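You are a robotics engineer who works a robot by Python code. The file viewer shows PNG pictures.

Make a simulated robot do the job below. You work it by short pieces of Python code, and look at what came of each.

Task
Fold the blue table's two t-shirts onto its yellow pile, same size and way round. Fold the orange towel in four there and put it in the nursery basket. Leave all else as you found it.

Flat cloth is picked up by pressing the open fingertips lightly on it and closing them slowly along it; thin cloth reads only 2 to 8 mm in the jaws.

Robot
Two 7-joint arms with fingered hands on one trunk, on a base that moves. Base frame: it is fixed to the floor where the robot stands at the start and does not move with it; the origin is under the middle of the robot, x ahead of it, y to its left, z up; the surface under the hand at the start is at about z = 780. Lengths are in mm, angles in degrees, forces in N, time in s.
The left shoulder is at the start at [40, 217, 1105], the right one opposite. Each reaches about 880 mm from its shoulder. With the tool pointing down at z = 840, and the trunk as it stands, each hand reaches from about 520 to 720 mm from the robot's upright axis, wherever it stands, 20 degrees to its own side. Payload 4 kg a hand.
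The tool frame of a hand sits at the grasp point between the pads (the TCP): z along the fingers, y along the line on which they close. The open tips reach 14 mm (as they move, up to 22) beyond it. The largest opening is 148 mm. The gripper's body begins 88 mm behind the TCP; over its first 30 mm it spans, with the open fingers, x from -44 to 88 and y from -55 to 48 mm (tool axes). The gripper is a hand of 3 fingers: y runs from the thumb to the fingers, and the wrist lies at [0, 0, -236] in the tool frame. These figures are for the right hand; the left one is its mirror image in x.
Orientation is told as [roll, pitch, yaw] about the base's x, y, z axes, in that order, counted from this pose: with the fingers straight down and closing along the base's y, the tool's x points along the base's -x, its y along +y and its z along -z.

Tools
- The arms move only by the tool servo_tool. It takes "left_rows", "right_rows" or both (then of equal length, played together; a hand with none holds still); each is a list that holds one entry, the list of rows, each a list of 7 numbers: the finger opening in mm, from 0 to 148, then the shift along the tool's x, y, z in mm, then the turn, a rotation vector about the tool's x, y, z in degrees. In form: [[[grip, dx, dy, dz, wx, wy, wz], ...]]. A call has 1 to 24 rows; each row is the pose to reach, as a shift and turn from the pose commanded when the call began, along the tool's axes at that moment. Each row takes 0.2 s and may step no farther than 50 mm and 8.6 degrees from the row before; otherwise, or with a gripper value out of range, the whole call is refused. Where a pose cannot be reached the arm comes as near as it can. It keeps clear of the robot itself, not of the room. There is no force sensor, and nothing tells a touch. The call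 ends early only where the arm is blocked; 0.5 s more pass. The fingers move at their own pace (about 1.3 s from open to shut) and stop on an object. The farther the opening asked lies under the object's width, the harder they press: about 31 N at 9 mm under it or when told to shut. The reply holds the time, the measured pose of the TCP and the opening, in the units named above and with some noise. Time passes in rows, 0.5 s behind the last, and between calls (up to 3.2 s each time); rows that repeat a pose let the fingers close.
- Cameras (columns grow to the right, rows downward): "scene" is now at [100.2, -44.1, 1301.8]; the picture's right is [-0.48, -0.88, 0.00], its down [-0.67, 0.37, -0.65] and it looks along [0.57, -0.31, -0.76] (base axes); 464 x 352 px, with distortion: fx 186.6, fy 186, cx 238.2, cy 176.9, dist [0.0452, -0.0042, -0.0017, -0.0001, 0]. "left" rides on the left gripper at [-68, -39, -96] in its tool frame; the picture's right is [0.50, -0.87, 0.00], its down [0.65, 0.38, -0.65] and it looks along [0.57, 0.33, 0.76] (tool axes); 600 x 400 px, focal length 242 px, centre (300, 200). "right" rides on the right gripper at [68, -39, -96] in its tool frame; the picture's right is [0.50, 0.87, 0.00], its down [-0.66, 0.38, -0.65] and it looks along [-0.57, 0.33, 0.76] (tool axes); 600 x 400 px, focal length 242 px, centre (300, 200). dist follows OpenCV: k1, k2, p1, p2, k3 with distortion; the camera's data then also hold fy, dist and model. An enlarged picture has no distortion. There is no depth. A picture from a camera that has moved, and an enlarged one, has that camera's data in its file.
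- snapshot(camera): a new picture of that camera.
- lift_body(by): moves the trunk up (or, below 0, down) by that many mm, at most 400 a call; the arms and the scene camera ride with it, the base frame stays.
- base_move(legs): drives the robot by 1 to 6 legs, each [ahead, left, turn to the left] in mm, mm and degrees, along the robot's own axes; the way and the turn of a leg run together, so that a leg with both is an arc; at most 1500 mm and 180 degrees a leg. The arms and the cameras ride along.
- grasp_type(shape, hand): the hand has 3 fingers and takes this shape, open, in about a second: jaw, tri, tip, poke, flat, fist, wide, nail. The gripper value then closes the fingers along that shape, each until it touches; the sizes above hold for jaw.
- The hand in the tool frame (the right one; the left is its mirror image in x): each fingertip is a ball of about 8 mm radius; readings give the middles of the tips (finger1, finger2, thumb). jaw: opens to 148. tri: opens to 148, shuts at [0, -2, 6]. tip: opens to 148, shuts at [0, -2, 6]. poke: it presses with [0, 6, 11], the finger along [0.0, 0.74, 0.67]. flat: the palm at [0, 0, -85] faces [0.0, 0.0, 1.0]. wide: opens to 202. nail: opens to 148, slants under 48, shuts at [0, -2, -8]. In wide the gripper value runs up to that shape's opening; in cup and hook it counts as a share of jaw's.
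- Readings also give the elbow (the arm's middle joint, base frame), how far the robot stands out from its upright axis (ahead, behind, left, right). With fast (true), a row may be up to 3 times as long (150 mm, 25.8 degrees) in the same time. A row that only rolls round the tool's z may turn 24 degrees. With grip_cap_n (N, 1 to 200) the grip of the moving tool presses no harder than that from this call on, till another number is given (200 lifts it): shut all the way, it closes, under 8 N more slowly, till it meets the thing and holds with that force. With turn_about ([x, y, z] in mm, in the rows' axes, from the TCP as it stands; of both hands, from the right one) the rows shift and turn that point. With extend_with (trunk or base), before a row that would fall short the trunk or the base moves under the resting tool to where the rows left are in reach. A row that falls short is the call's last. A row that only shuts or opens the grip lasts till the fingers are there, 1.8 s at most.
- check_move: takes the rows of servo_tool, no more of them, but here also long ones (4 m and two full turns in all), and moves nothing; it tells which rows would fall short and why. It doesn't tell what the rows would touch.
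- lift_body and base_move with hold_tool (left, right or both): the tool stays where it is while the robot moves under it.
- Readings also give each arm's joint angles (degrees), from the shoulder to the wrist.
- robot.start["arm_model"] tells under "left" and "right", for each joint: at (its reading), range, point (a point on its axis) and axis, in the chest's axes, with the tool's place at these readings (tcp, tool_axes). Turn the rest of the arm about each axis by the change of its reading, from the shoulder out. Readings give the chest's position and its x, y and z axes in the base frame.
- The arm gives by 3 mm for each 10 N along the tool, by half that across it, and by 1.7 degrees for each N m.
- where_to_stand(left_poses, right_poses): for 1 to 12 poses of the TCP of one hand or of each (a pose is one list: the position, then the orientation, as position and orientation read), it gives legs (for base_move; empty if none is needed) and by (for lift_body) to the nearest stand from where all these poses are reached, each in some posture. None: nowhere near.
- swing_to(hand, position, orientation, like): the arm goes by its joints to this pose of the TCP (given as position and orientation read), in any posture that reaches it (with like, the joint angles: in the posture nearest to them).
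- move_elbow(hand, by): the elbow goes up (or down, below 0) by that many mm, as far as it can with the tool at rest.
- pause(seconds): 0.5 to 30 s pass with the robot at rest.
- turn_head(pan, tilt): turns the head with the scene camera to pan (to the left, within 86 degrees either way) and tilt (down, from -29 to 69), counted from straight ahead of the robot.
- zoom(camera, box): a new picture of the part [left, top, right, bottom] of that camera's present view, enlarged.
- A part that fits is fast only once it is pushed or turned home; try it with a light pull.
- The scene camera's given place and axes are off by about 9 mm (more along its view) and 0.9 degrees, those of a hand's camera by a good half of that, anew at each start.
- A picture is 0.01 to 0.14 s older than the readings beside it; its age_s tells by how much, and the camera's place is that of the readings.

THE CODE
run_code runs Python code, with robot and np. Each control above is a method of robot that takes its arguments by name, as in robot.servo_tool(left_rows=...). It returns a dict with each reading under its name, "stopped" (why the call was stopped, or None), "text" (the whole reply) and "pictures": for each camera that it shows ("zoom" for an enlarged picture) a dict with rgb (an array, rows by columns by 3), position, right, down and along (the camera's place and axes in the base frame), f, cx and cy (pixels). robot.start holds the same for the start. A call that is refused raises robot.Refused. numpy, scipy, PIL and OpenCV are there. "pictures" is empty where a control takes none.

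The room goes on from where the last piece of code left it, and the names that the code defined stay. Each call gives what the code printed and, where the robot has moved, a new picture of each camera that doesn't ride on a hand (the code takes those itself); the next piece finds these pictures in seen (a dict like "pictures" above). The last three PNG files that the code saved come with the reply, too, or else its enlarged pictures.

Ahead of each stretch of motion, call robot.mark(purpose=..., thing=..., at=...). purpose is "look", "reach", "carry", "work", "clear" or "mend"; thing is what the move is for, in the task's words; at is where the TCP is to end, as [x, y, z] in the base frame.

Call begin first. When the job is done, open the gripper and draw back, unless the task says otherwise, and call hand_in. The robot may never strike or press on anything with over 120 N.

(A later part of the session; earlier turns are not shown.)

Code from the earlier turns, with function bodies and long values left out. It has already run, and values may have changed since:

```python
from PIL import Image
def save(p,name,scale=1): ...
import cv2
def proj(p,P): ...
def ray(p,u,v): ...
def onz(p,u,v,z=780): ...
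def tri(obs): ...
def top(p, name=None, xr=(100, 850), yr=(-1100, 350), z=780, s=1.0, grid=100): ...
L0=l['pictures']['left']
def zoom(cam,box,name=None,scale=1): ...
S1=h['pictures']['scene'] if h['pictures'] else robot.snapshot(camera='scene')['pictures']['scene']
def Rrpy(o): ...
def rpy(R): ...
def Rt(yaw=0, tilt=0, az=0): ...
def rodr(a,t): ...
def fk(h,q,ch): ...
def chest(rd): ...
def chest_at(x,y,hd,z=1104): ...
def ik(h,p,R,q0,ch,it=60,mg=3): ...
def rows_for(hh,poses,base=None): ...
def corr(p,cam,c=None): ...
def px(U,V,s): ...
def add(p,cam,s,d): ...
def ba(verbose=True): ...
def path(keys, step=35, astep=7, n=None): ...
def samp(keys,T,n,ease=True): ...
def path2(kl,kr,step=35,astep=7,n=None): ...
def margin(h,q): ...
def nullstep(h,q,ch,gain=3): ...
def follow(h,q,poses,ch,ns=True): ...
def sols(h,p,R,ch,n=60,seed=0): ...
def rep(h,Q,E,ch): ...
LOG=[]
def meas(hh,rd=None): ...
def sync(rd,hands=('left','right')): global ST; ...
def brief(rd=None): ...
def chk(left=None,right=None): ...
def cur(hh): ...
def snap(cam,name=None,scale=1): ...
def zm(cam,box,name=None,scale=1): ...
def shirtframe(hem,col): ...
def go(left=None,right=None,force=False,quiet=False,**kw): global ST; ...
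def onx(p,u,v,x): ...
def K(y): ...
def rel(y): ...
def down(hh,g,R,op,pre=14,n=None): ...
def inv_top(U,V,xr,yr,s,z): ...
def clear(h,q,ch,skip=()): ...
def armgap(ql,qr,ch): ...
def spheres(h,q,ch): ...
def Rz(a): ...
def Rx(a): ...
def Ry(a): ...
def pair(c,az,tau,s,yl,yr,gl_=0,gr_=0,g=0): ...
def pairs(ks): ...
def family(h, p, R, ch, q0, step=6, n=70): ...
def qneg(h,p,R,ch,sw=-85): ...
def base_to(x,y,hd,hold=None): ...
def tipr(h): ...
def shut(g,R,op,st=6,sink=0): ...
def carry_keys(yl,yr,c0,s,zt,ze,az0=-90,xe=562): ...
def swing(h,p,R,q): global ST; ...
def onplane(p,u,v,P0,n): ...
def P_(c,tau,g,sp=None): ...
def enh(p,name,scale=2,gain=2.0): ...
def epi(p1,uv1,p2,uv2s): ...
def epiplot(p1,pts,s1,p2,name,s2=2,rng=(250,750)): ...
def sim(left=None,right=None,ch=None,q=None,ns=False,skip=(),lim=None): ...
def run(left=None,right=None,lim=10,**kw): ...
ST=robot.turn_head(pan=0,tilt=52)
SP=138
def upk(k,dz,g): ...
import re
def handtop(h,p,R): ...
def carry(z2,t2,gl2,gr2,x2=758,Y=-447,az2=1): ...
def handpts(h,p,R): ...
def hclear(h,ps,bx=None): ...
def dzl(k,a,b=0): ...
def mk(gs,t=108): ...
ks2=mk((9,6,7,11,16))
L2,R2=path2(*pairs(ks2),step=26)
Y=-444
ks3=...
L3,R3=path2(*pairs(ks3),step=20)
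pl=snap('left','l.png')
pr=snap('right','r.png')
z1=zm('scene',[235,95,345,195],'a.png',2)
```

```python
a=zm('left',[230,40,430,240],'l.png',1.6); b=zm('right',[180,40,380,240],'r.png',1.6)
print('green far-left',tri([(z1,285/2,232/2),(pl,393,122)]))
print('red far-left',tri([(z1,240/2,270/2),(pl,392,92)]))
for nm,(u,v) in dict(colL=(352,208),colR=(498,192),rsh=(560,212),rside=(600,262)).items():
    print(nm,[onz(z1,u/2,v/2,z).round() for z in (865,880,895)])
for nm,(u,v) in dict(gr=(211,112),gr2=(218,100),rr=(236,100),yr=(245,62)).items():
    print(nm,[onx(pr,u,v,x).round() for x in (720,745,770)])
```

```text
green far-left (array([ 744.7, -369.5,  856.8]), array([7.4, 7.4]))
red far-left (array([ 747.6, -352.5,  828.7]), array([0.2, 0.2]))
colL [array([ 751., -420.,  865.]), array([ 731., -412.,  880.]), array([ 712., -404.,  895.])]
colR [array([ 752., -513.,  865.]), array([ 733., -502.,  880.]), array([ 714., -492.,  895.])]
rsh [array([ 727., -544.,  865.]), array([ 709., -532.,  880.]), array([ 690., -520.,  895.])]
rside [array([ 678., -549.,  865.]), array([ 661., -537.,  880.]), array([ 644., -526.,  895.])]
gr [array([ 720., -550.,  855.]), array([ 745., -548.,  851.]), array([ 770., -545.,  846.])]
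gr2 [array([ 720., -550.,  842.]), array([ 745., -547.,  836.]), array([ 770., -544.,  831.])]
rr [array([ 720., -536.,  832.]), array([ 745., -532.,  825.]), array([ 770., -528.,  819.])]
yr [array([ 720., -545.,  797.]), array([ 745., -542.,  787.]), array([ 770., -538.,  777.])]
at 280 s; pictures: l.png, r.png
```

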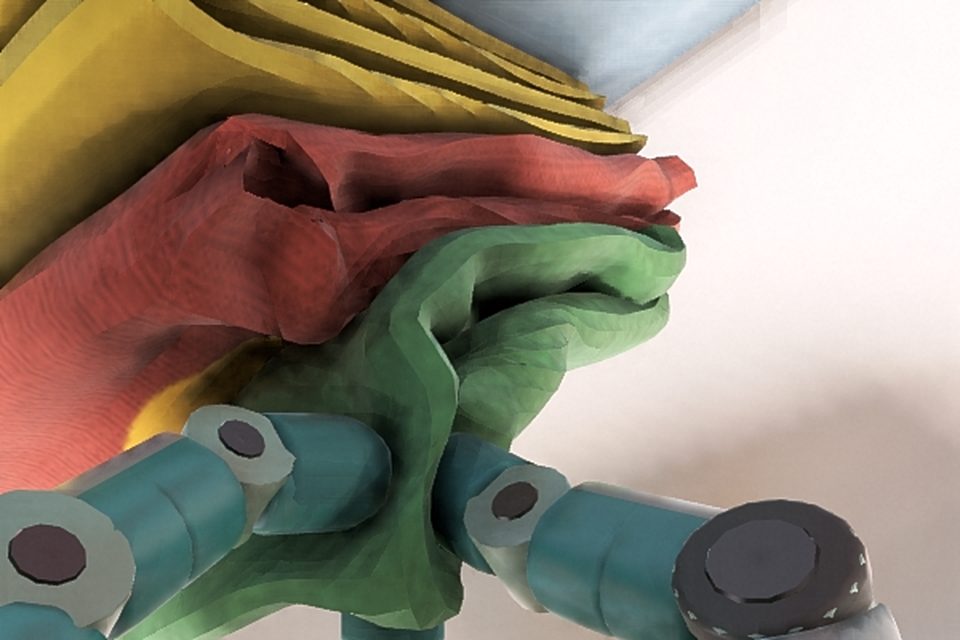

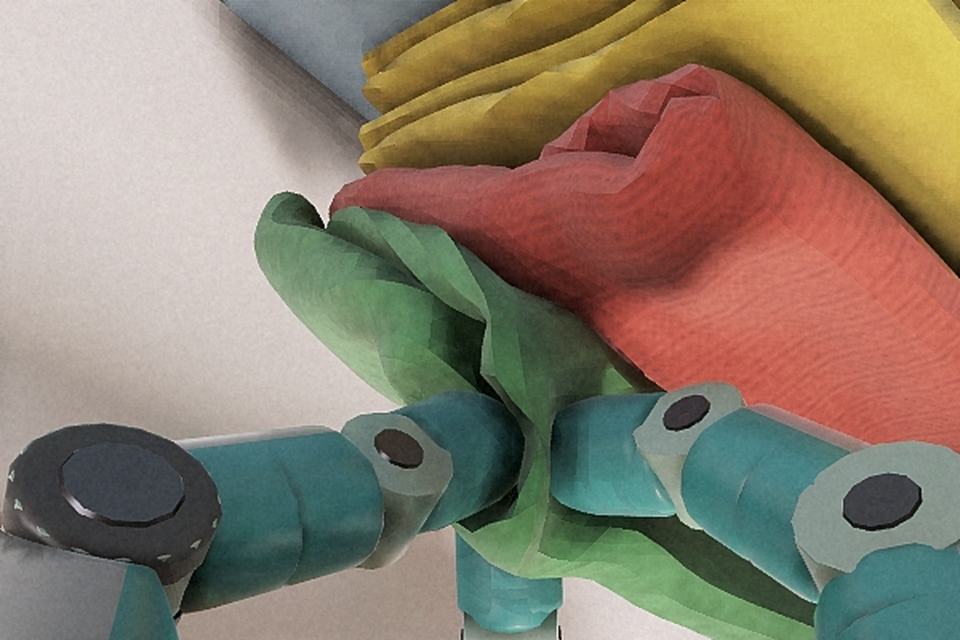

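```python
Y=-444
e0=pair((571,Y,884),0,50,SP,168,12,16,8)
La,Ra=path2(*pairs([(cur('left'),cur('right')),e0]),n=2)
def kk(dx,dz,g,tau=50,s=SP): return pair((571+dx,Y,884+dz),0,tau,s,168,12,16,8,g=g)
rel=[kk(0,0,12),kk(-1,0,24),kk(-3,1,35),kk(-8,2,44),kk(-18,5,46),kk(-34,11,46),kk(-56,22,46,47),kk(-82,38,46,42,SP+14),kk(-104,54,46,37,SP+34),kk(-116,62,46,34,SP+46)]
Lb,Rb=pairs(rel)
print(hclear('left',La+Lb),hclear('right',Ra+Rb)); sim(La+Lb,Ra+Rb); print(chk(La+Lb,Ra+Rb))
go(La,Ra,quiet=True) if False else None
robot.mark(purpose='clear',thing='green t-shirt',at=[455,-444,946])
run(La+Lb,Ra+Rb,lim=5)
pl=snap('left','l.png'); pr=snap('right','r.png'); z1=zm('scene',[235,95,345,195],'a.png',2)
```

```text
{'red': (3, 3, 9)} {'red': (2, 1, 3)}
  left err 0 minmargin [100.   3.  97.  40. 107.  15. 154.] elbow z 911..932 y -101..-72 maxdq 16 clear (61, 'table', 8) row 8 / 12
  right err 0 minmargin [ 46.  74.   4.  27.  82. 124. 128.] elbow z 1205..1254 y -691..-653 maxdq 21 clear (87, 'table', 7) row 1 / 12
  gap (57, 5, 5) row 0
every row is in reach
  left err 0 minmargin [100.   3.  97.  40. 107.  15. 154.] elbow z 911..932 y -101..-72 maxdq 16 clear (61, 'table', 8) row 8 / 12
  right err 0 minmargin [ 46.  74.   4.  27.  82. 124. 128.] elbow z 1205..1254 y -691..-653 maxdq 21 clear (87, 'table', 7) row 1 / 12
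  gap (57, 5, 5) row 0
left [ 456.2 -353.5  945.6] d [ 1.2 -1.5 -0.4] ang 0.2 grip 45.4 q [66, -4, -74, 105, 79, -131, 40] elb [395.0, -32.0, 1041.0] tips [[-27.3, 14.8, 5.6], [26.1, 16.4, 6.3], [-0.6, -30.6, 5.3]]
right [ 454.9 -537.8  945.3] d [-0.1 -1.8 -0.7] ang 0.2 grip 46.2 q [116, 69, -130, 118, 84, -48, -45] elb [89.0, -699.0, 1227.0] tips [[27.0, 15.4, 6.3], [-27.3, 14.9, 5.8], [-0.2, -31.0, 6.1]]
t 284.6 base [-2.3, -128.4, -9.6] chest z 1177.5 stopped None
tips 53.4 53.8
at 285 s; pictures: scene, l.png, r.png, a.png
```

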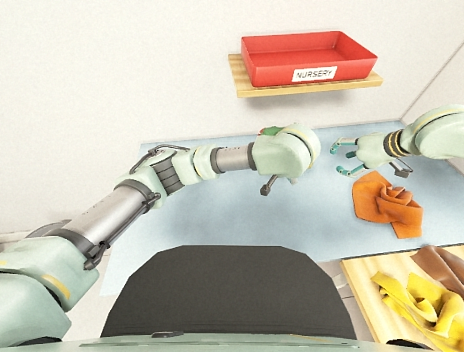

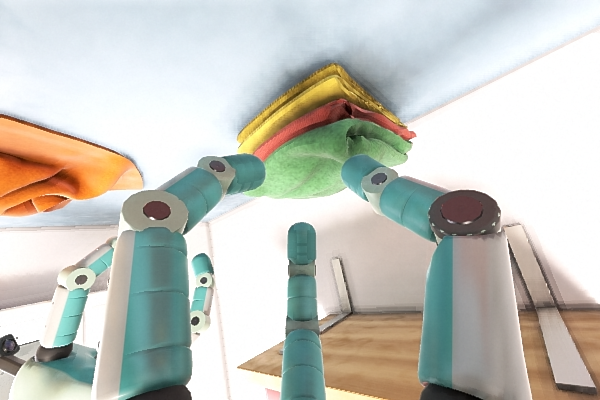

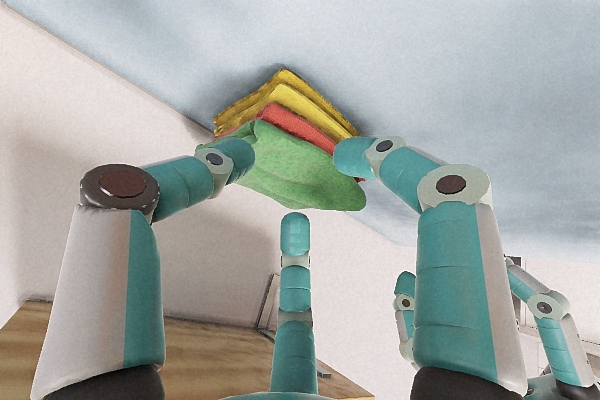

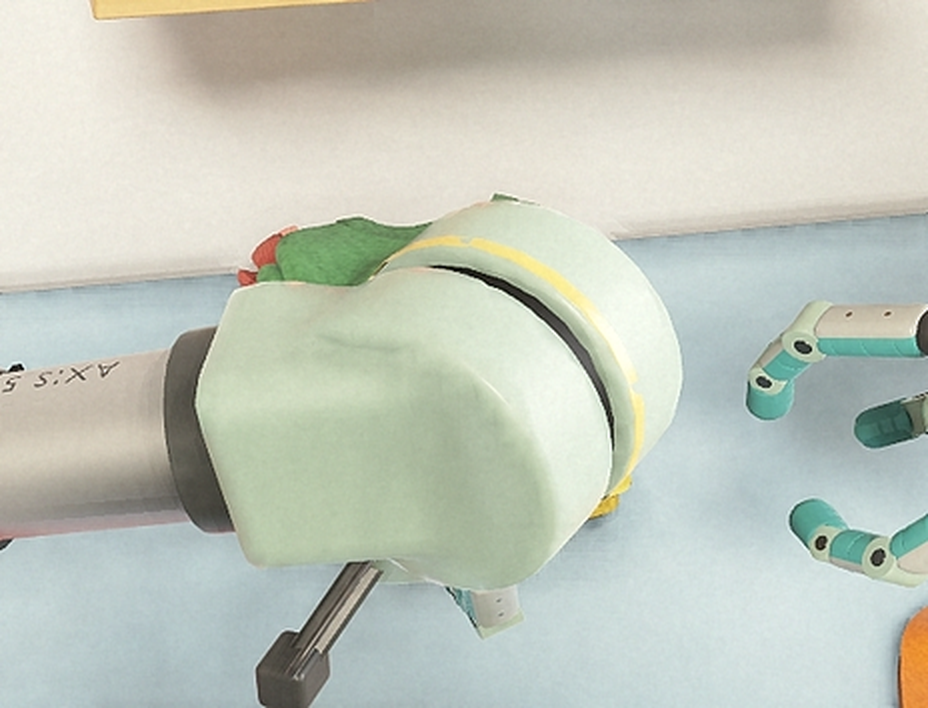

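```python
a=zm('left',[220,50,430,210],'l.png',1.5); b=zm('right',[190,55,390,225],'r.png',1.5)
zt_=zm('scene',[340,160,440,245],'a.png',2)
```

```text
at 285 s; pictures: l.png, r.png, a.png
```

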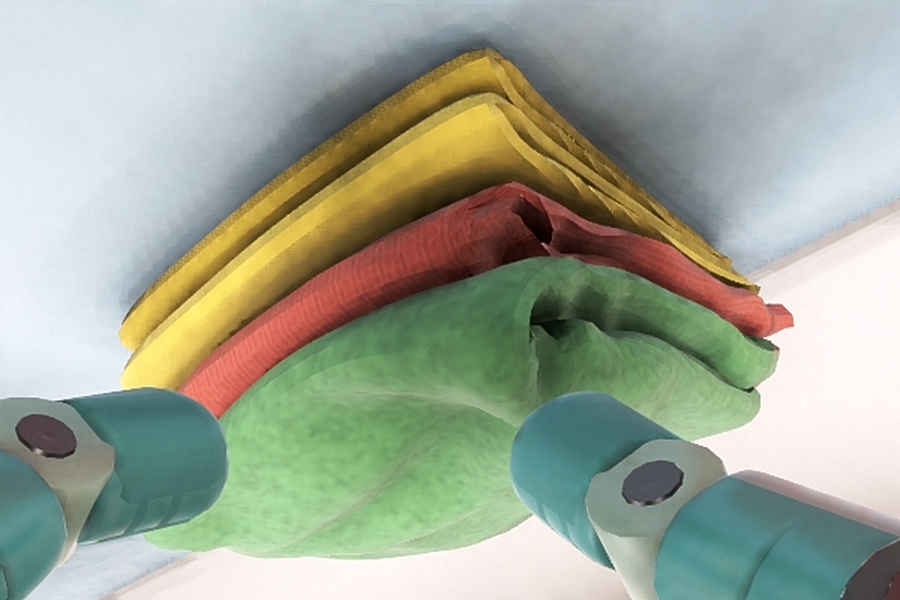

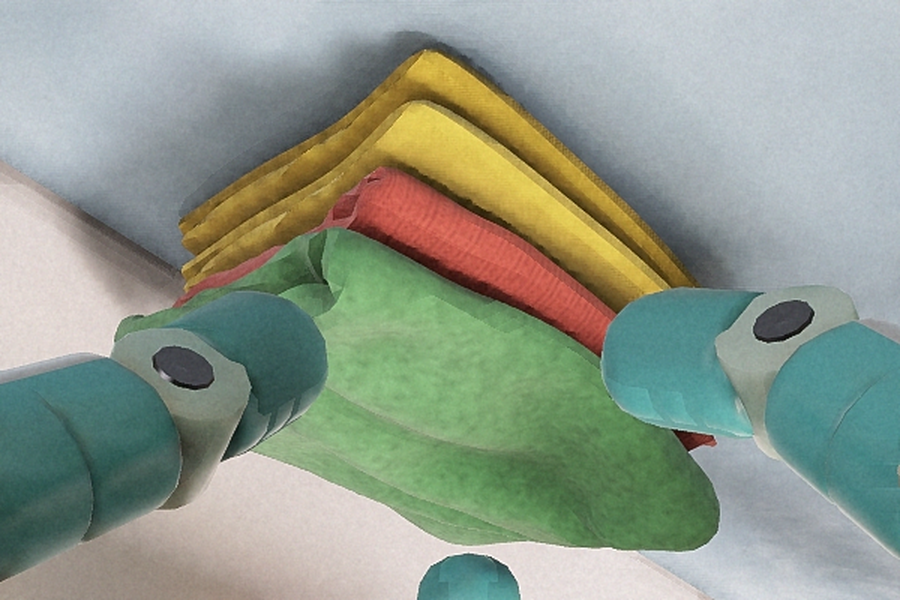

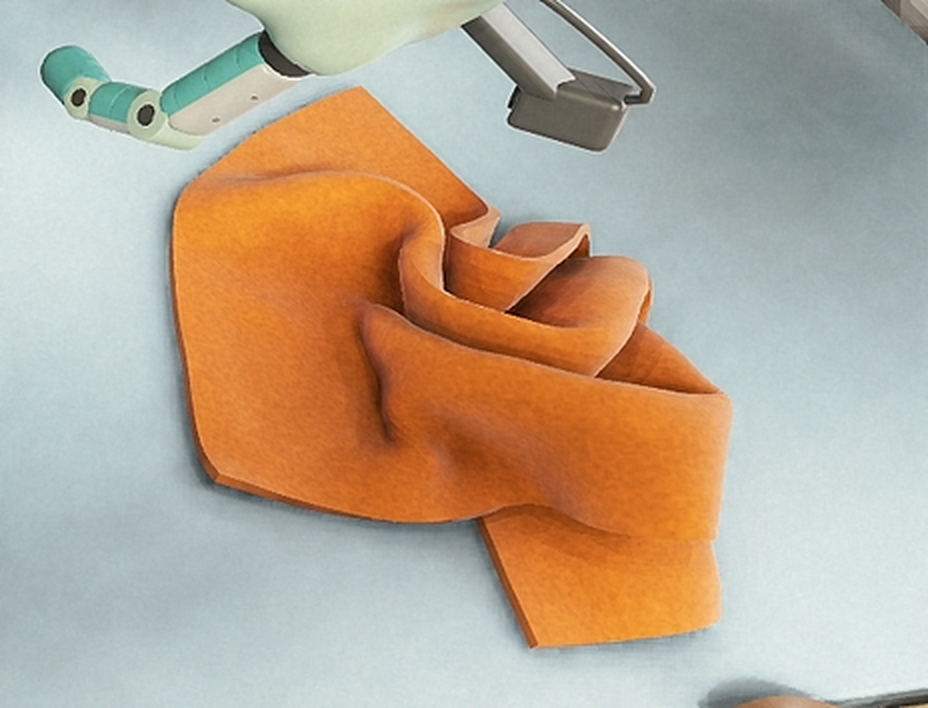

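```python
top(zt_,'b.png',xr=(190,540),yr=(-900,-540),z=785,s=2.5,grid=50)
for nm,(u,v) in dict(A=(360,87),B=(218,480),C=(535,646),D=(720,622),E=(178,205),F=(728,398),G=(490,210),H=(478,518),I=(712,542)).items():
    print(nm,onz(zt_,u/2,v/2,785).round())
c=zm('left',[0,100,160,230],'l.png',1.6)
z3=zm('scene',[375,175,425,240],'a.png',2)
```

```text
A [ 500. -777.  785.]
B [ 321. -598.  785.]
C [ 240. -679.  785.]
D [ 237. -754.  785.]
E [ 449. -654.  785.]
F [ 321. -828.  785.]
G [ 424. -792.  785.]
H [ 290. -691.  785.]
I [ 266. -775.  785.]
at 285 s; pictures: b.png, l.png, a.png
```

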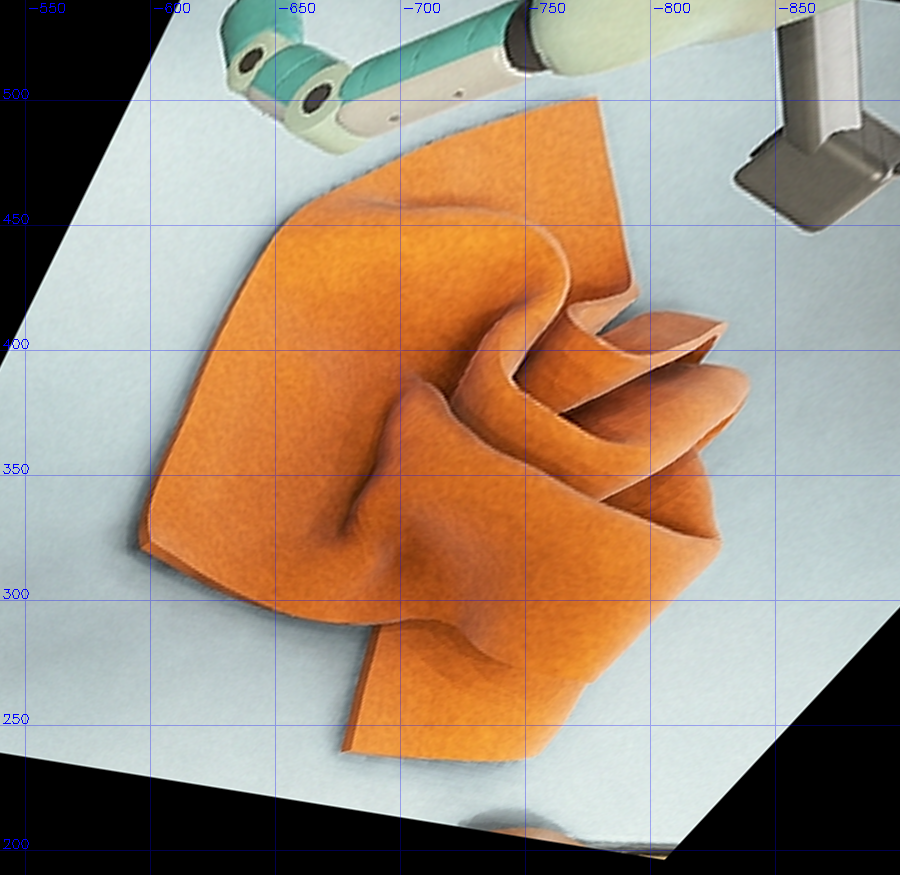

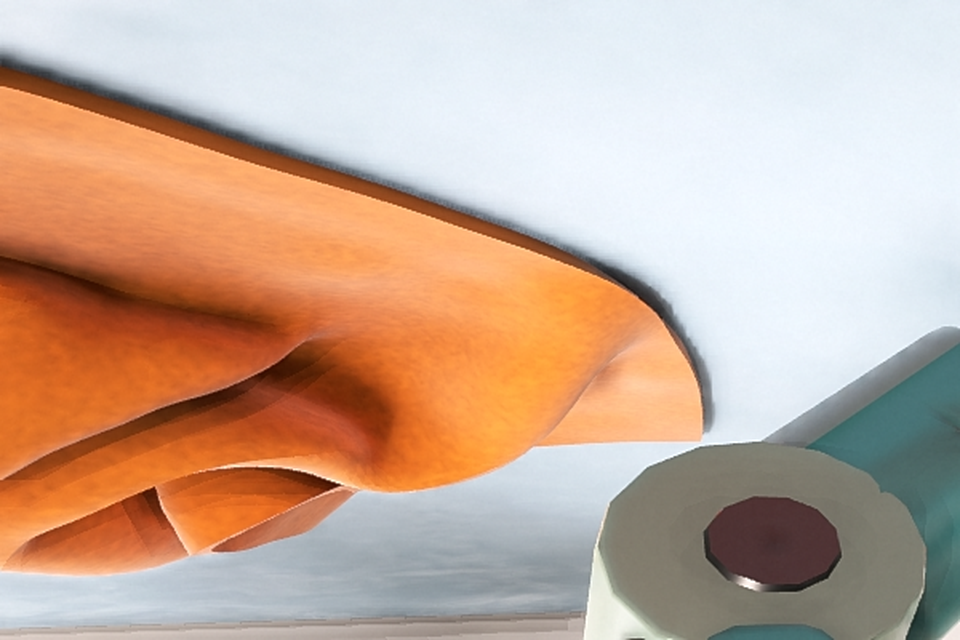

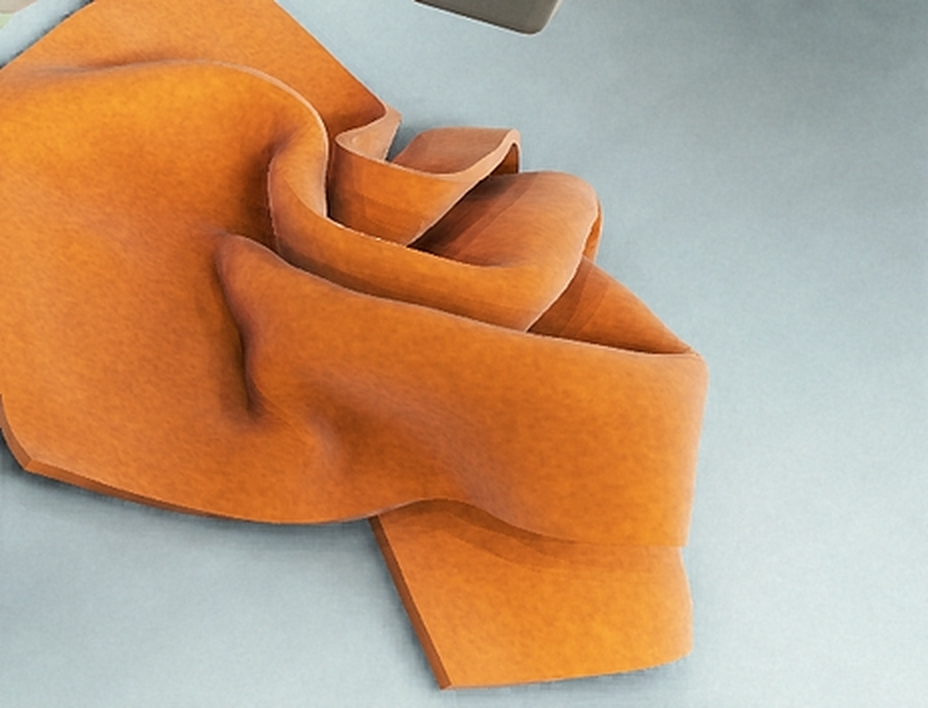

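```python
print(robot.start['chest position'],robot.start['stands out'])
ch=chest(ST)
for h in ('left','right'):
    q=np.array(ST[h+'_joint angles']); p_,R,P,A=fk(h,q,ch); print(h,[x.round() for x in P]); print([j['range'] for j in robot.start['arm_model'][h]['joints']] if 'joints' in robot.start['arm_model'][h] else robot.start['arm_model'][h].keys())
    print(np.linalg.norm(P[3]-P[1]),np.linalg.norm(P[5]-P[3]))
print(robot.where_to_stand(left_poses=[[329,-616,792]+rpy(Rt(130)).tolist()],right_poses=[[484,-765,792]+rpy(Rt(0)).tolist()])['text'])
```

```text
[4.2, -2.3, 1104.2] [540.0, 280.0, 280.0, 620.0]
left [array([  63.,   12., 1178.]), array([  74.,   81., 1178.]), array([ 172.,   55., 1135.]), array([ 395.,  -32., 1041.]), array([ 390., -123., 1065.]), array([ 325., -286., 1136.]), array([ 355., -301., 1092.])]
dict_keys(['at', 'range', 'point', 'axis', 'slides', 'tcp', 'tool_axes'])
366.48490655211106 279.3415256365632
right [array([  14., -277., 1178.]), array([   2., -346., 1178.]), array([  20., -453., 1195.]), array([  89., -699., 1227.]), array([ 175., -674., 1200.]), array([ 321., -568., 1142.]), array([ 352., -561., 1097.])]
dict_keys(['at', 'range', 'point', 'axis', 'slides', 'tcp', 'tool_axes'])
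366.4178726752814 279.3620880288815
legs: None
by: None
at 285 s; pictures: scene
```

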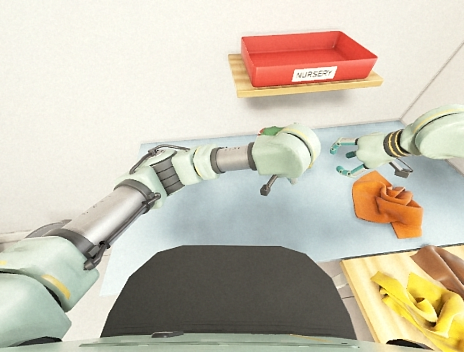

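```python
z4=zm('scene',[290,235,400,352],'a.png',1.6)
p=snap('scene')
for z in (0,250,780): print(z,[onz(p,u,v,z).round() for u,v in ((340,283),(345,265),(355,330),(358,345))])
Bp=np.array([330,-617,792.]); Ap=np.array([483,-766,792.])
for hd in (-9.6,-20,-25,-30,-35,-40):
    for cz in (1104,1177):
        c=chest_at(-2,-128,hd,cz); out=[]
        for h,P_,sy in (('left',Bp,217),('right',Ap,-217)):
            sh=c[0]+c[1]@[37,sy,0]; az=np.degrees(np.arctan2(*(P_-sh)[[1,0]]))
            for t in range(0,45):
                W=P_-236*Rt(0,t,az)[:,2]
                if np.linalg.norm(W-sh)<622: break
            out.append((h,t,round(az)))
        print(hd,cz,out)
```

```text
0 [array([ 213., -833.,    0.]), array([ 306., -918.,    0.]), array([  -8., -798.,    0.]), array([ -65., -780.,    0.])]
250 [array([ 194., -709.,  250.]), array([ 270., -779.,  250.]), array([  13., -681.,  250.]), array([ -34., -666.,  250.])]
780 [array([ 153., -447.,  780.]), array([ 192., -483.,  780.]), array([  58., -432.,  780.]), array([  33., -424.,  780.])]
-9.6 1104 [('left', 35, -70), ('right', 6, -41)]
-9.6 1177 [('left', 42, -70), ('right', 9, -41)]
-20 1104 [('left', 26, -72), ('right', 14, -39)]
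-20 1177 [('left', 31, -72), ('right', 18, -39)]
-25 1104 [('left', 22, -73), ('right', 18, -38)]
-25 1177 [('left', 26, -73), ('right', 23, -38)]
-30 1104 [('left', 17, -74), ('right', 23, -38)]
-30 1177 [('left', 22, -74), ('right', 28, -38)]
-35 1104 [('left', 13, -75), ('right', 29, -37)]
-35 1177 [('left', 17, -75), ('right', 34, -37)]
-40 1104 [('left', 9, -76), ('right', 35, -37)]
-40 1177 [('left', 12, -76), ('right', 42, -37)]
at 285 s; pictures: a.png
```

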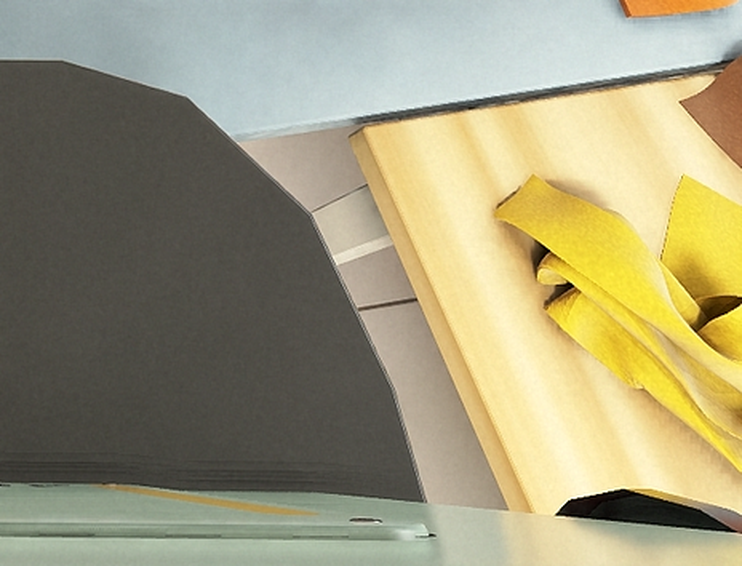

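```python
for t in (0,8,14,20,26):
    r=robot.where_to_stand(left_poses=[Bp.tolist()+rpy(Rt(110,t,-75)).tolist()]); print(t,r['text'].replace('\n',' '))
for t in (14,20,26):
    r=robot.where_to_stand(left_poses=[Bp.tolist()+rpy(Rt(110,t,-75)).tolist()],right_poses=[Ap.tolist()+rpy(Rt(-30,t,-38)).tolist()]); print('both',t,r['text'].replace('\n',' '))
```

```text
0 legs: [[0.0, -150.0, 0.0], [0.0, 0.0, -30.0]] by: -200.0
8 legs: [[0.0, -150.0, 0.0], [0.0, 0.0, -30.0]] by: -200.0
14 legs: [[0.0, -150.0, 0.0], [0.0, 0.0, -15.0]] by: -200.0
20 legs: [[0.0, -150.0, 0.0], [0.0, 0.0, -15.0]] by: -200.0
26 legs: [[0.0, -150.0, 0.0]] by: -200.0
both 14 legs: [[0.0, -150.0, 0.0]] by: -200.0
both 20 legs: [[0.0, -150.0, 0.0]] by: -200.0
both 26 legs: [[0.0, -150.0, 0.0]] by: -200.0
at 285 s; pictures: scene
```

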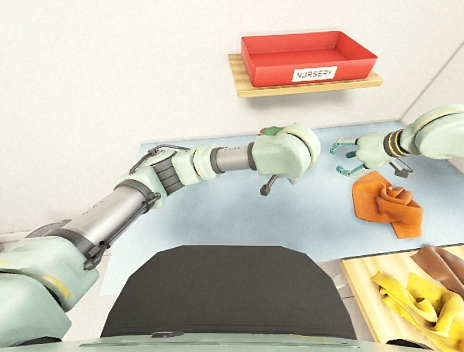

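```python
import os,glob
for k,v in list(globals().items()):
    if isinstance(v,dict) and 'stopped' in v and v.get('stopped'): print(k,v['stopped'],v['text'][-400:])
pics=[(k,v['position'].round() if hasattr(v['position'],'round') else v['position'],np.round(v['along'],2)) for k,v in list(globals().items()) if isinstance(v,dict) and 'rgb' in v]
for x in pics: print(x)
print([ (f,os.path.getsize(f)) for f in glob.glob('*.png')], os.getcwd())
print([ (i,re.search(r'stands out: (.*)',t).group(1)) for i,t in enumerate(LOG)])
```

```text
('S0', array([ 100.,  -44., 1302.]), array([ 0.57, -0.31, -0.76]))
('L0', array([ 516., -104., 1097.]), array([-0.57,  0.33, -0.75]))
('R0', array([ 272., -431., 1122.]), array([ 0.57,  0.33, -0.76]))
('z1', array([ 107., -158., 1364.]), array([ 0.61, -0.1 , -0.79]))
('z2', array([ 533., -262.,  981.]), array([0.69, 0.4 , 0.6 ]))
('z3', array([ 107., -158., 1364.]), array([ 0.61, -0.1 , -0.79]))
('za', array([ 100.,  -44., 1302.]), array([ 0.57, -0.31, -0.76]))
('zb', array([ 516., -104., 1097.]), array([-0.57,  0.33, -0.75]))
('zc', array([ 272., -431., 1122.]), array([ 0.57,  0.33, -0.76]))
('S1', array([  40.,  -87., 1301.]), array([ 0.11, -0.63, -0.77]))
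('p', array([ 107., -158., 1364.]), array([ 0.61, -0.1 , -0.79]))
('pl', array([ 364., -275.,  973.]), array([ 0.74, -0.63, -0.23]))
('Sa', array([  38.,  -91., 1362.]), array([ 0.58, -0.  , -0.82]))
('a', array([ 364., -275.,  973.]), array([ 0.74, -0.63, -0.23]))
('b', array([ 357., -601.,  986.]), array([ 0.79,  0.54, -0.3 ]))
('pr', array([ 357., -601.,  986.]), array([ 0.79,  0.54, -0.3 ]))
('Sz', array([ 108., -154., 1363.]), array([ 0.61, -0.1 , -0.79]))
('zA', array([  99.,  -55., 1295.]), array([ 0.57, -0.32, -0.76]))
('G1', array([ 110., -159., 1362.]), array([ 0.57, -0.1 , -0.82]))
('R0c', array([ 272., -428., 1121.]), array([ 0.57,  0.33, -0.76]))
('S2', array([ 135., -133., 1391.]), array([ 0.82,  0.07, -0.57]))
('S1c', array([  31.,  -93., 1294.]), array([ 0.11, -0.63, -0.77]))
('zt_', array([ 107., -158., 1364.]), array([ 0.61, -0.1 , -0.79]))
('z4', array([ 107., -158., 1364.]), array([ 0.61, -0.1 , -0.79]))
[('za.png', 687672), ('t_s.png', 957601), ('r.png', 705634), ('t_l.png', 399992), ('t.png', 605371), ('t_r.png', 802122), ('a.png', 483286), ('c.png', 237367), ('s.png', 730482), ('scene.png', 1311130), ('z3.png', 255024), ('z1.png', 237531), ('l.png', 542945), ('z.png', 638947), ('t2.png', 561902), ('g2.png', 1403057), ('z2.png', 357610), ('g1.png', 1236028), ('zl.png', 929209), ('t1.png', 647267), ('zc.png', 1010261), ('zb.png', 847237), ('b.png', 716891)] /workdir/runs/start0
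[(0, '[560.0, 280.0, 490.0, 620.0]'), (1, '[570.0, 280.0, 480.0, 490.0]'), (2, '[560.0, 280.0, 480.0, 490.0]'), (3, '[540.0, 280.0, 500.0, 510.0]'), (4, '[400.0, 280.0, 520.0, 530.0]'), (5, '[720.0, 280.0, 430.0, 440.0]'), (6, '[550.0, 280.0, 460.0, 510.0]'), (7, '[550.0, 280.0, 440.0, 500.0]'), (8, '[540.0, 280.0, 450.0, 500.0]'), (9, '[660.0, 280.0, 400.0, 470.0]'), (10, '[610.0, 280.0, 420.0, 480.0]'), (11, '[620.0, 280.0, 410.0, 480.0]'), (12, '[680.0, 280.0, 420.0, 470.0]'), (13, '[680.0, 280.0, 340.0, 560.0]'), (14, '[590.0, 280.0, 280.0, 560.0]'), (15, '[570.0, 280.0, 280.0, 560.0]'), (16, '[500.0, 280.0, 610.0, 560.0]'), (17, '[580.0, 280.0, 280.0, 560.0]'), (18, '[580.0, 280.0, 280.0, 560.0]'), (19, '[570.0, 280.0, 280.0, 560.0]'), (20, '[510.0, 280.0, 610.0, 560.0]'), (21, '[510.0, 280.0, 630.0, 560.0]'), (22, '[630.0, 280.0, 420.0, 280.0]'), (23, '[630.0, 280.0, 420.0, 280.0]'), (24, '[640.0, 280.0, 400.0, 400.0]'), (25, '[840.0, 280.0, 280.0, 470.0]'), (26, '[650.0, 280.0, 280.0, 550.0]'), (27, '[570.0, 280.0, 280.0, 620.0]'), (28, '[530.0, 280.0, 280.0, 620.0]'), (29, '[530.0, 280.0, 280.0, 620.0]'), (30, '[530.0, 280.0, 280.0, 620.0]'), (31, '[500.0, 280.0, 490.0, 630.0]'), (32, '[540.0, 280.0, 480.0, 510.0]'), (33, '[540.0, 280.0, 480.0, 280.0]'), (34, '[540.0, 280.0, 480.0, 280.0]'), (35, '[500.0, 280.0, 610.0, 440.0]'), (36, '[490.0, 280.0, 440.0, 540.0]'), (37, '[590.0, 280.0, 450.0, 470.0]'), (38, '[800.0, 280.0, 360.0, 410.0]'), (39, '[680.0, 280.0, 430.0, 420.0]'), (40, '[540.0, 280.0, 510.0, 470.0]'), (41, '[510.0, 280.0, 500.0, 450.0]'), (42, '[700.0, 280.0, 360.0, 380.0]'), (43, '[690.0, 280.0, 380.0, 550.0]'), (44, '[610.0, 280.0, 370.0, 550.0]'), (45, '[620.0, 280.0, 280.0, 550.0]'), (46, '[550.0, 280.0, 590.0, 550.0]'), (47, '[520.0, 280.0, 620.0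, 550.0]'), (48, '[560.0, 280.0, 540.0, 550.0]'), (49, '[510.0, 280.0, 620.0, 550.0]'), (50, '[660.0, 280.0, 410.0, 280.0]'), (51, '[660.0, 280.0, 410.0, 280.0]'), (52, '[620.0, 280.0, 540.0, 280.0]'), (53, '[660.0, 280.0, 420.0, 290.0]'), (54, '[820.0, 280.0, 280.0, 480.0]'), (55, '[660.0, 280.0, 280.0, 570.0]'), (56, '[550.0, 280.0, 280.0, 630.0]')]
at 285 s; pictures: none, as the robot has not moved
```

```python
im=cv2.resize(np.asarray(L0['rgb']).astype(np.uint8),None,fx=1.7,fy=1.7,interpolation=cv2.INTER_CUBIC)
for z in (0,250):
    for a in range(0,360,6):
        uv=proj(L0,np.array([280*np.cos(np.radians(a)),280*np.sin(np.radians(a)),z]))*1.7
        cv2.circle(im,tuple(uv.astype(int).tolist()),2,(255,0,0) if z else (0,0,255),-1)
Image.fromarray(im).save('a.png')
im=cv2.resize(np.asarray(S1['rgb']).astype(np.uint8),None,fx=2,fy=2,interpolation=cv2.INTER_CUBIC)
for z in (0,250):
    for a in range(0,360,6):
        uv=proj(S1,np.array([280*np.cos(np.radians(a)),280*np.sin(np.radians(a)),z]))*2
        cv2.circle(im,tuple(uv.astype(int).tolist()),2,(255,0,0) if z else (0,0,255),-1)
Image.fromarray(im).save('b.png')
```

```text
at 285 s; pictures: a.png, b.png
```

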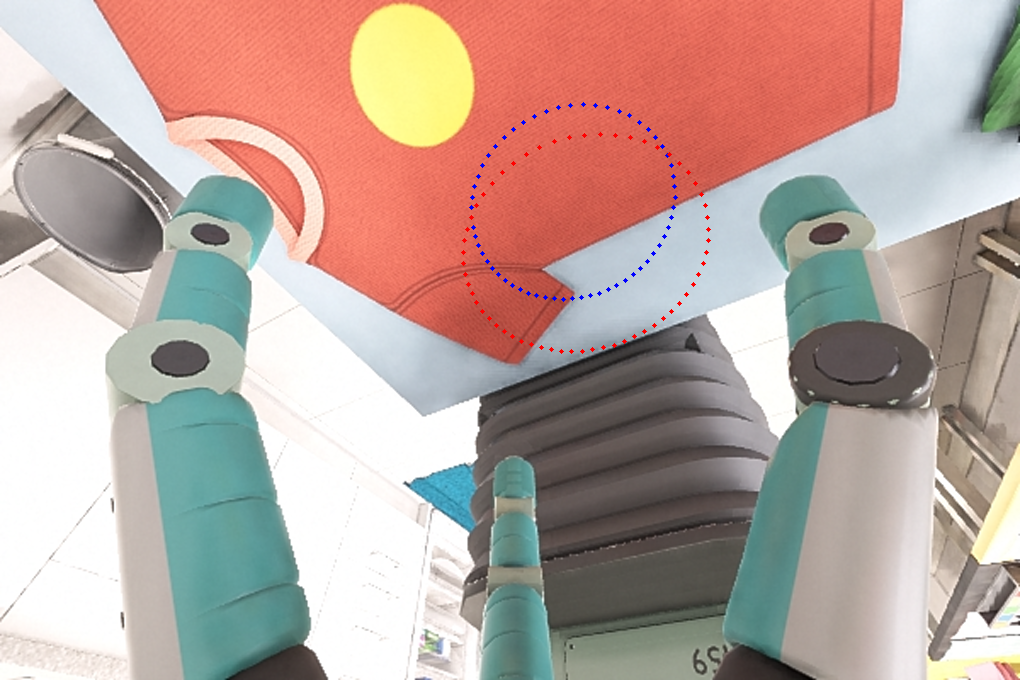

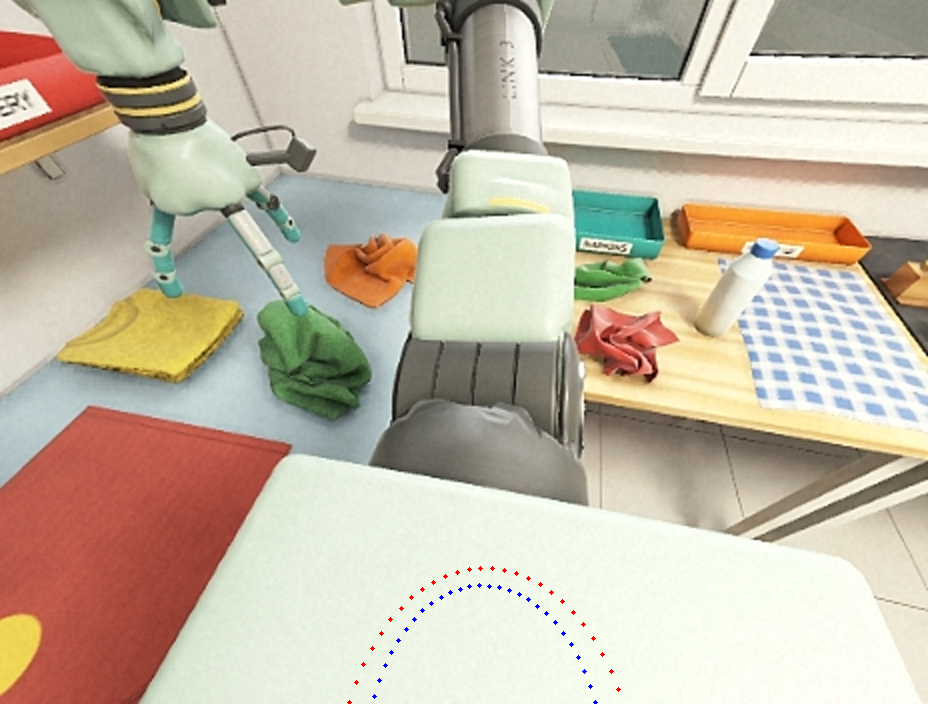

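```python
D0=np.array([346,-636,795.5]); Rd=Rt(5)
Rl0=Rt(180,6,-20)
kl=[cur('left'),(np.array([450,-200,950.]),Rt(172,22,-25),36),(np.array([440,-20,915.]),Rl0,32)]
kr=[cur('right'),(np.array([385,-600,890.]),Rt(8,12,5),42),(D0+[0,0,16],Rd,42)]
L,R_=path2(kl,kr)
L+= [L[-1]]*3; R_+=[(D0+[0,0,dz],Rd,42) for dz in (7,2,0)]
q1=sim(L,R_); print(q1,len(L)); print(chk(L,R_))
D1=np.array([402,-215,795.5]); Rd1=Rt(-5)
Rdr=path([(D0,Rd,42),(D1,Rd1,42)],step=32)
print(sim([L[-1]]*len(Rdr),Rdr,q=q1),len(Rdr))
```

```text
left err 0 minmargin [ 97.  21.  74.  18.  41.  28. 118.] elbow z 1043..1084 y -19..255 maxdq 8 clear (123, 'shelf', 5) row 3 / 14
  right err 0 minmargin [ 52.  77.   6.  27.  54.  99. 115.] elbow z 1202..1233 y -700..-689 maxdq 5 clear (61, 'wood', 7) row 13 / 14
  gap (129, 5, 5) row 0
{'left': array([  67.,   42.,  -66.,  126.,  123., -131.,   45.]), 'right': array([ 104.,   63., -141.,   98.,  109.,  -61.,  -57.])} 14
every row is in reach
  left err 0 minmargin [103.  65.  81.  18.  41.  33. 127.] elbow z 1076..1076 y 255..255 maxdq 0 clear (196, 'table', 4) row 0 / 15
  right err 0 minmargin [ 65.  29.   6.  30.  57. 104. 119.] elbow z 1204..1218 y -685..-425 maxdq 7 clear (62, 'wood', 7) row 0 / 15
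  gap (99, 4, 0) row 14
{'left': array([  67.,   42.,  -66.,  126.,  123., -131.,   45.]), 'right': array([  98.,    6., -130.,  105.,  104.,  -59.,   17.])} 15
at 285 s; pictures: scene
```

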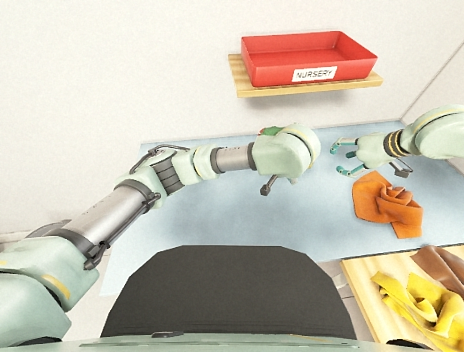

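```python
robot.mark(purpose='reach',thing='orange towel',at=D0.tolist())
run(L,R_)
pr=snap('right','r.png'); z1=zm('scene',[235,95,345,195],'a.png',1.6); p=snap('scene','s.png',2)
```

```text
left err 0 minmargin [ 97.  21.  74.  18.  41.  28. 118.] elbow z 1043..1084 y -19..255 maxdq 8 clear (123, 'shelf', 5) row 3 / 14
  right err 0 minmargin [ 52.  77.   6.  27.  54.  99. 115.] elbow z 1202..1233 y -700..-689 maxdq 5 clear (61, 'wood', 7) row 13 / 14
  gap (129, 5, 5) row 0
left [440.1 -21.1 914.3] d [ 0.1 -1.1 -0.7] ang 0.2 grip 31.3 q [68, 42, -67, 126, 122, -130, 45] elb [381.0, 257.0, 1081.0] tips [[-21.0, 12.1, 6.0], [21.2, 11.5, 6.2], [0.0, -24.5, 5.6]]
right [ 346.4 -637.3  797.3] d [ 0.4 -1.3  1.8] ang 0.1 grip 42.2 q [94, 68, -123, 98, 107, -71, -54] elb [108.0, -697.0, 1173.0] tips [[24.6, 14.9, 5.7], [-24.4, 14.4, 5.8], [0.2, -29.1, 5.9]]
t 288.6 base [-2.3, -128.4, -9.6] chest z 1177.5 stopped None
tips 42.1 49.8
at 289 s; pictures: scene, r.png, a.png, s.png
```

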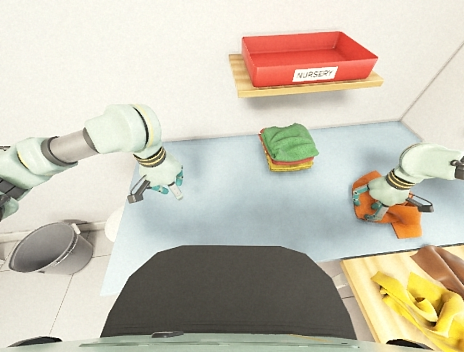

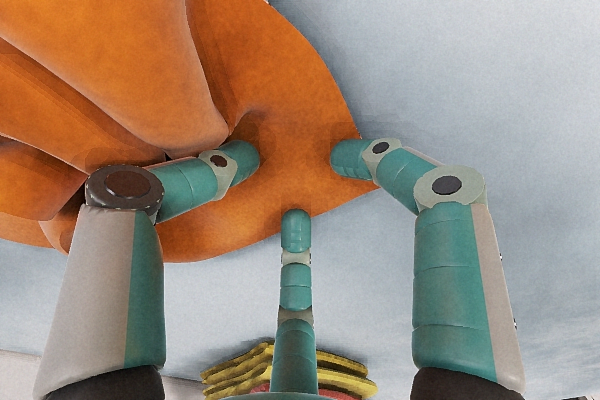

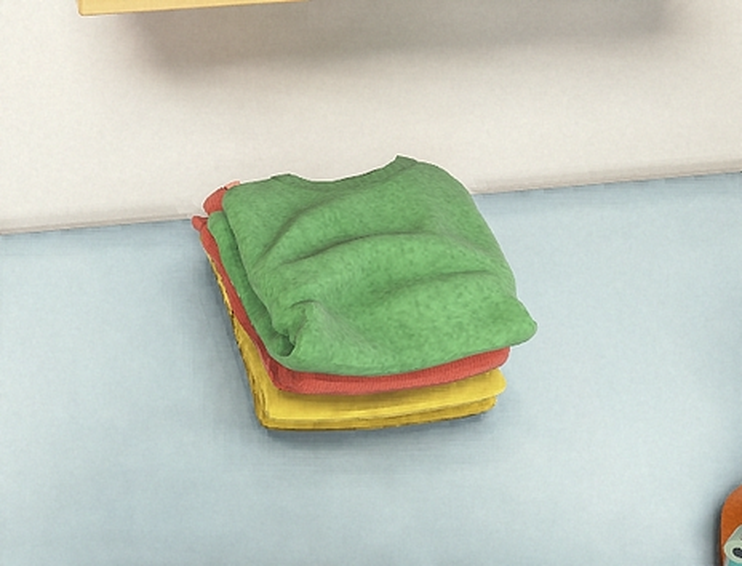

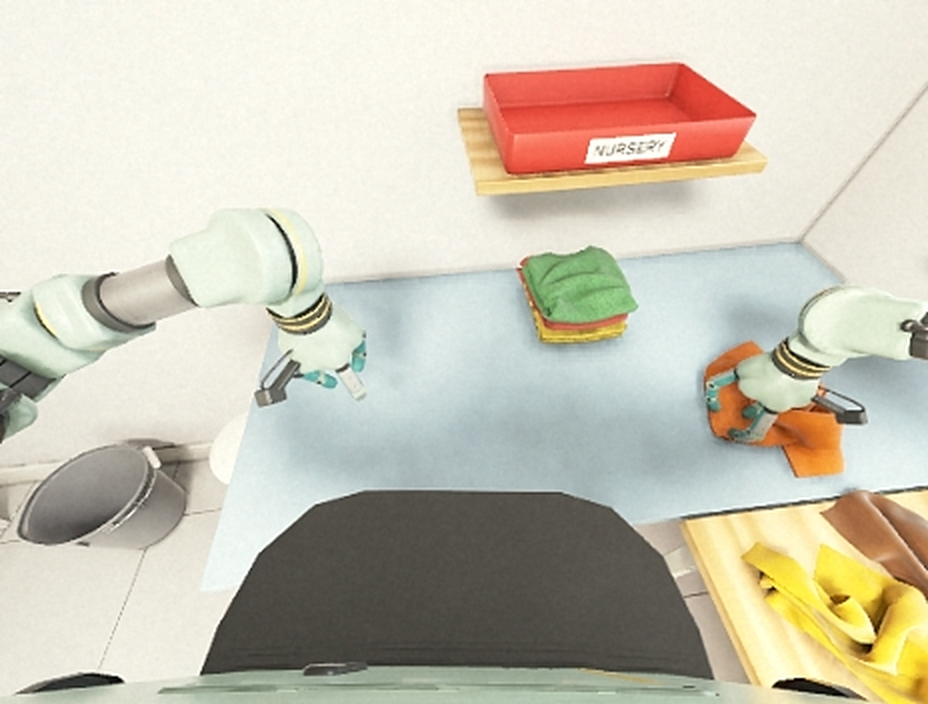

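```python
robot.mark(purpose='carry',thing='orange towel',at=D1.tolist())
run(None,Rdr)
pr=snap('right','r.png'); pl=snap('left','l.png'); p=snap('scene','s.png',2)
```

```text
right err 0 minmargin [ 76.  35.  22.  30.  58.  92. 121.] elbow z 1169..1177 y -691..-453 maxdq 7 clear (62, 'wood', 7) row 0 / 15
  gap (100, 4, 0) row 14
left [440.5 -20.4 914.1] d [ 0.5 -0.4 -0.9] ang 0.1 grip 31.3 q [68, 42, -67, 126, 122, -130, 45] elb [381.0, 257.0, 1081.0] tips [[-21.0, 12.1, 6.0], [21.2, 11.5, 6.2], [0.0, -24.5, 5.6]]
right [ 403.3 -215.5  797.3] d [ 1.3 -0.5  1.8] ang 0.2 grip 43.5 q [90, 13, -117, 106, 103, -75, 21] elb [349.0, -460.0, 1162.0] tips [[25.8, 15.1, 6.5], [-25.4, 13.5, 6.1], [0.2, -29.1, 5.9]]
t 292.2 base [-2.3, -128.4, -9.6] chest z 1176.0 stopped None
tips 42.1 50.7
at 292 s; pictures: scene, r.png, l.png, s.png
```

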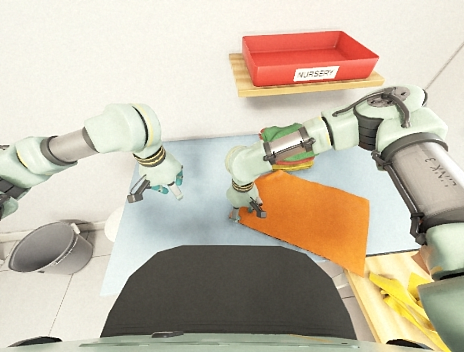

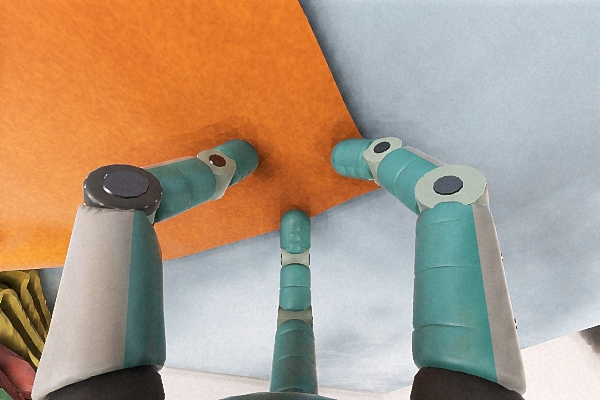

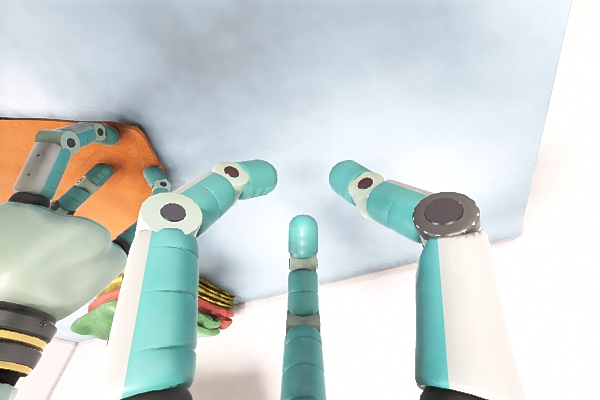

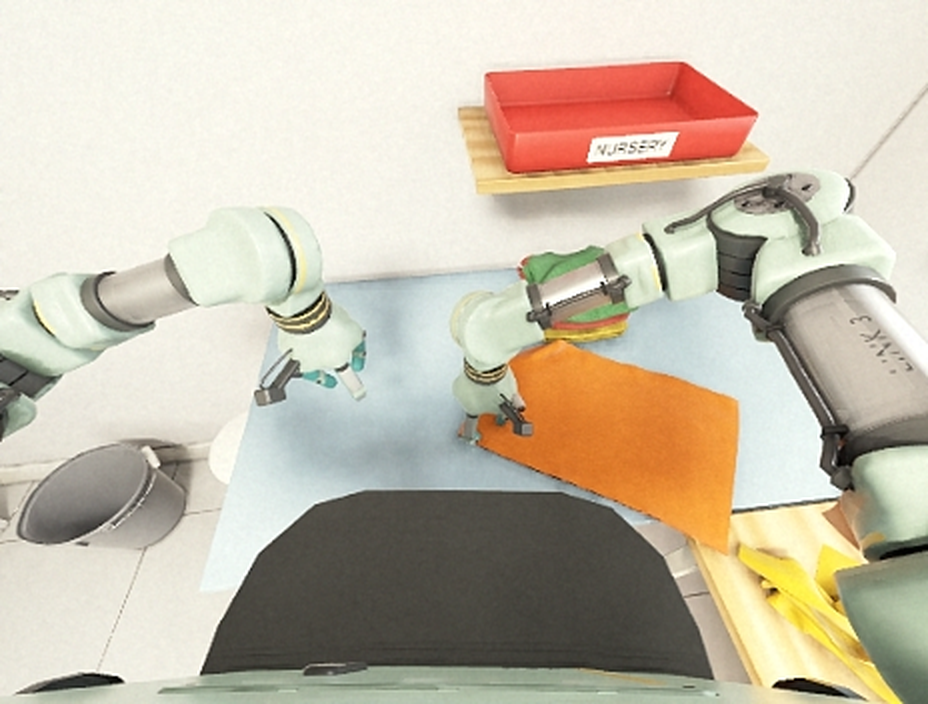

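```python
z1=zm('scene',[215,150,395,290],'a.png',2)
top(z1,'b.png',xr=(100,620),yr=(-720,-130),z=785,s=1.6,grid=50)
z2=zm('scene',[255,140,335,200],'c.png',1.6)
```

```text
at 292 s; pictures: a.png, b.png, c.png
```

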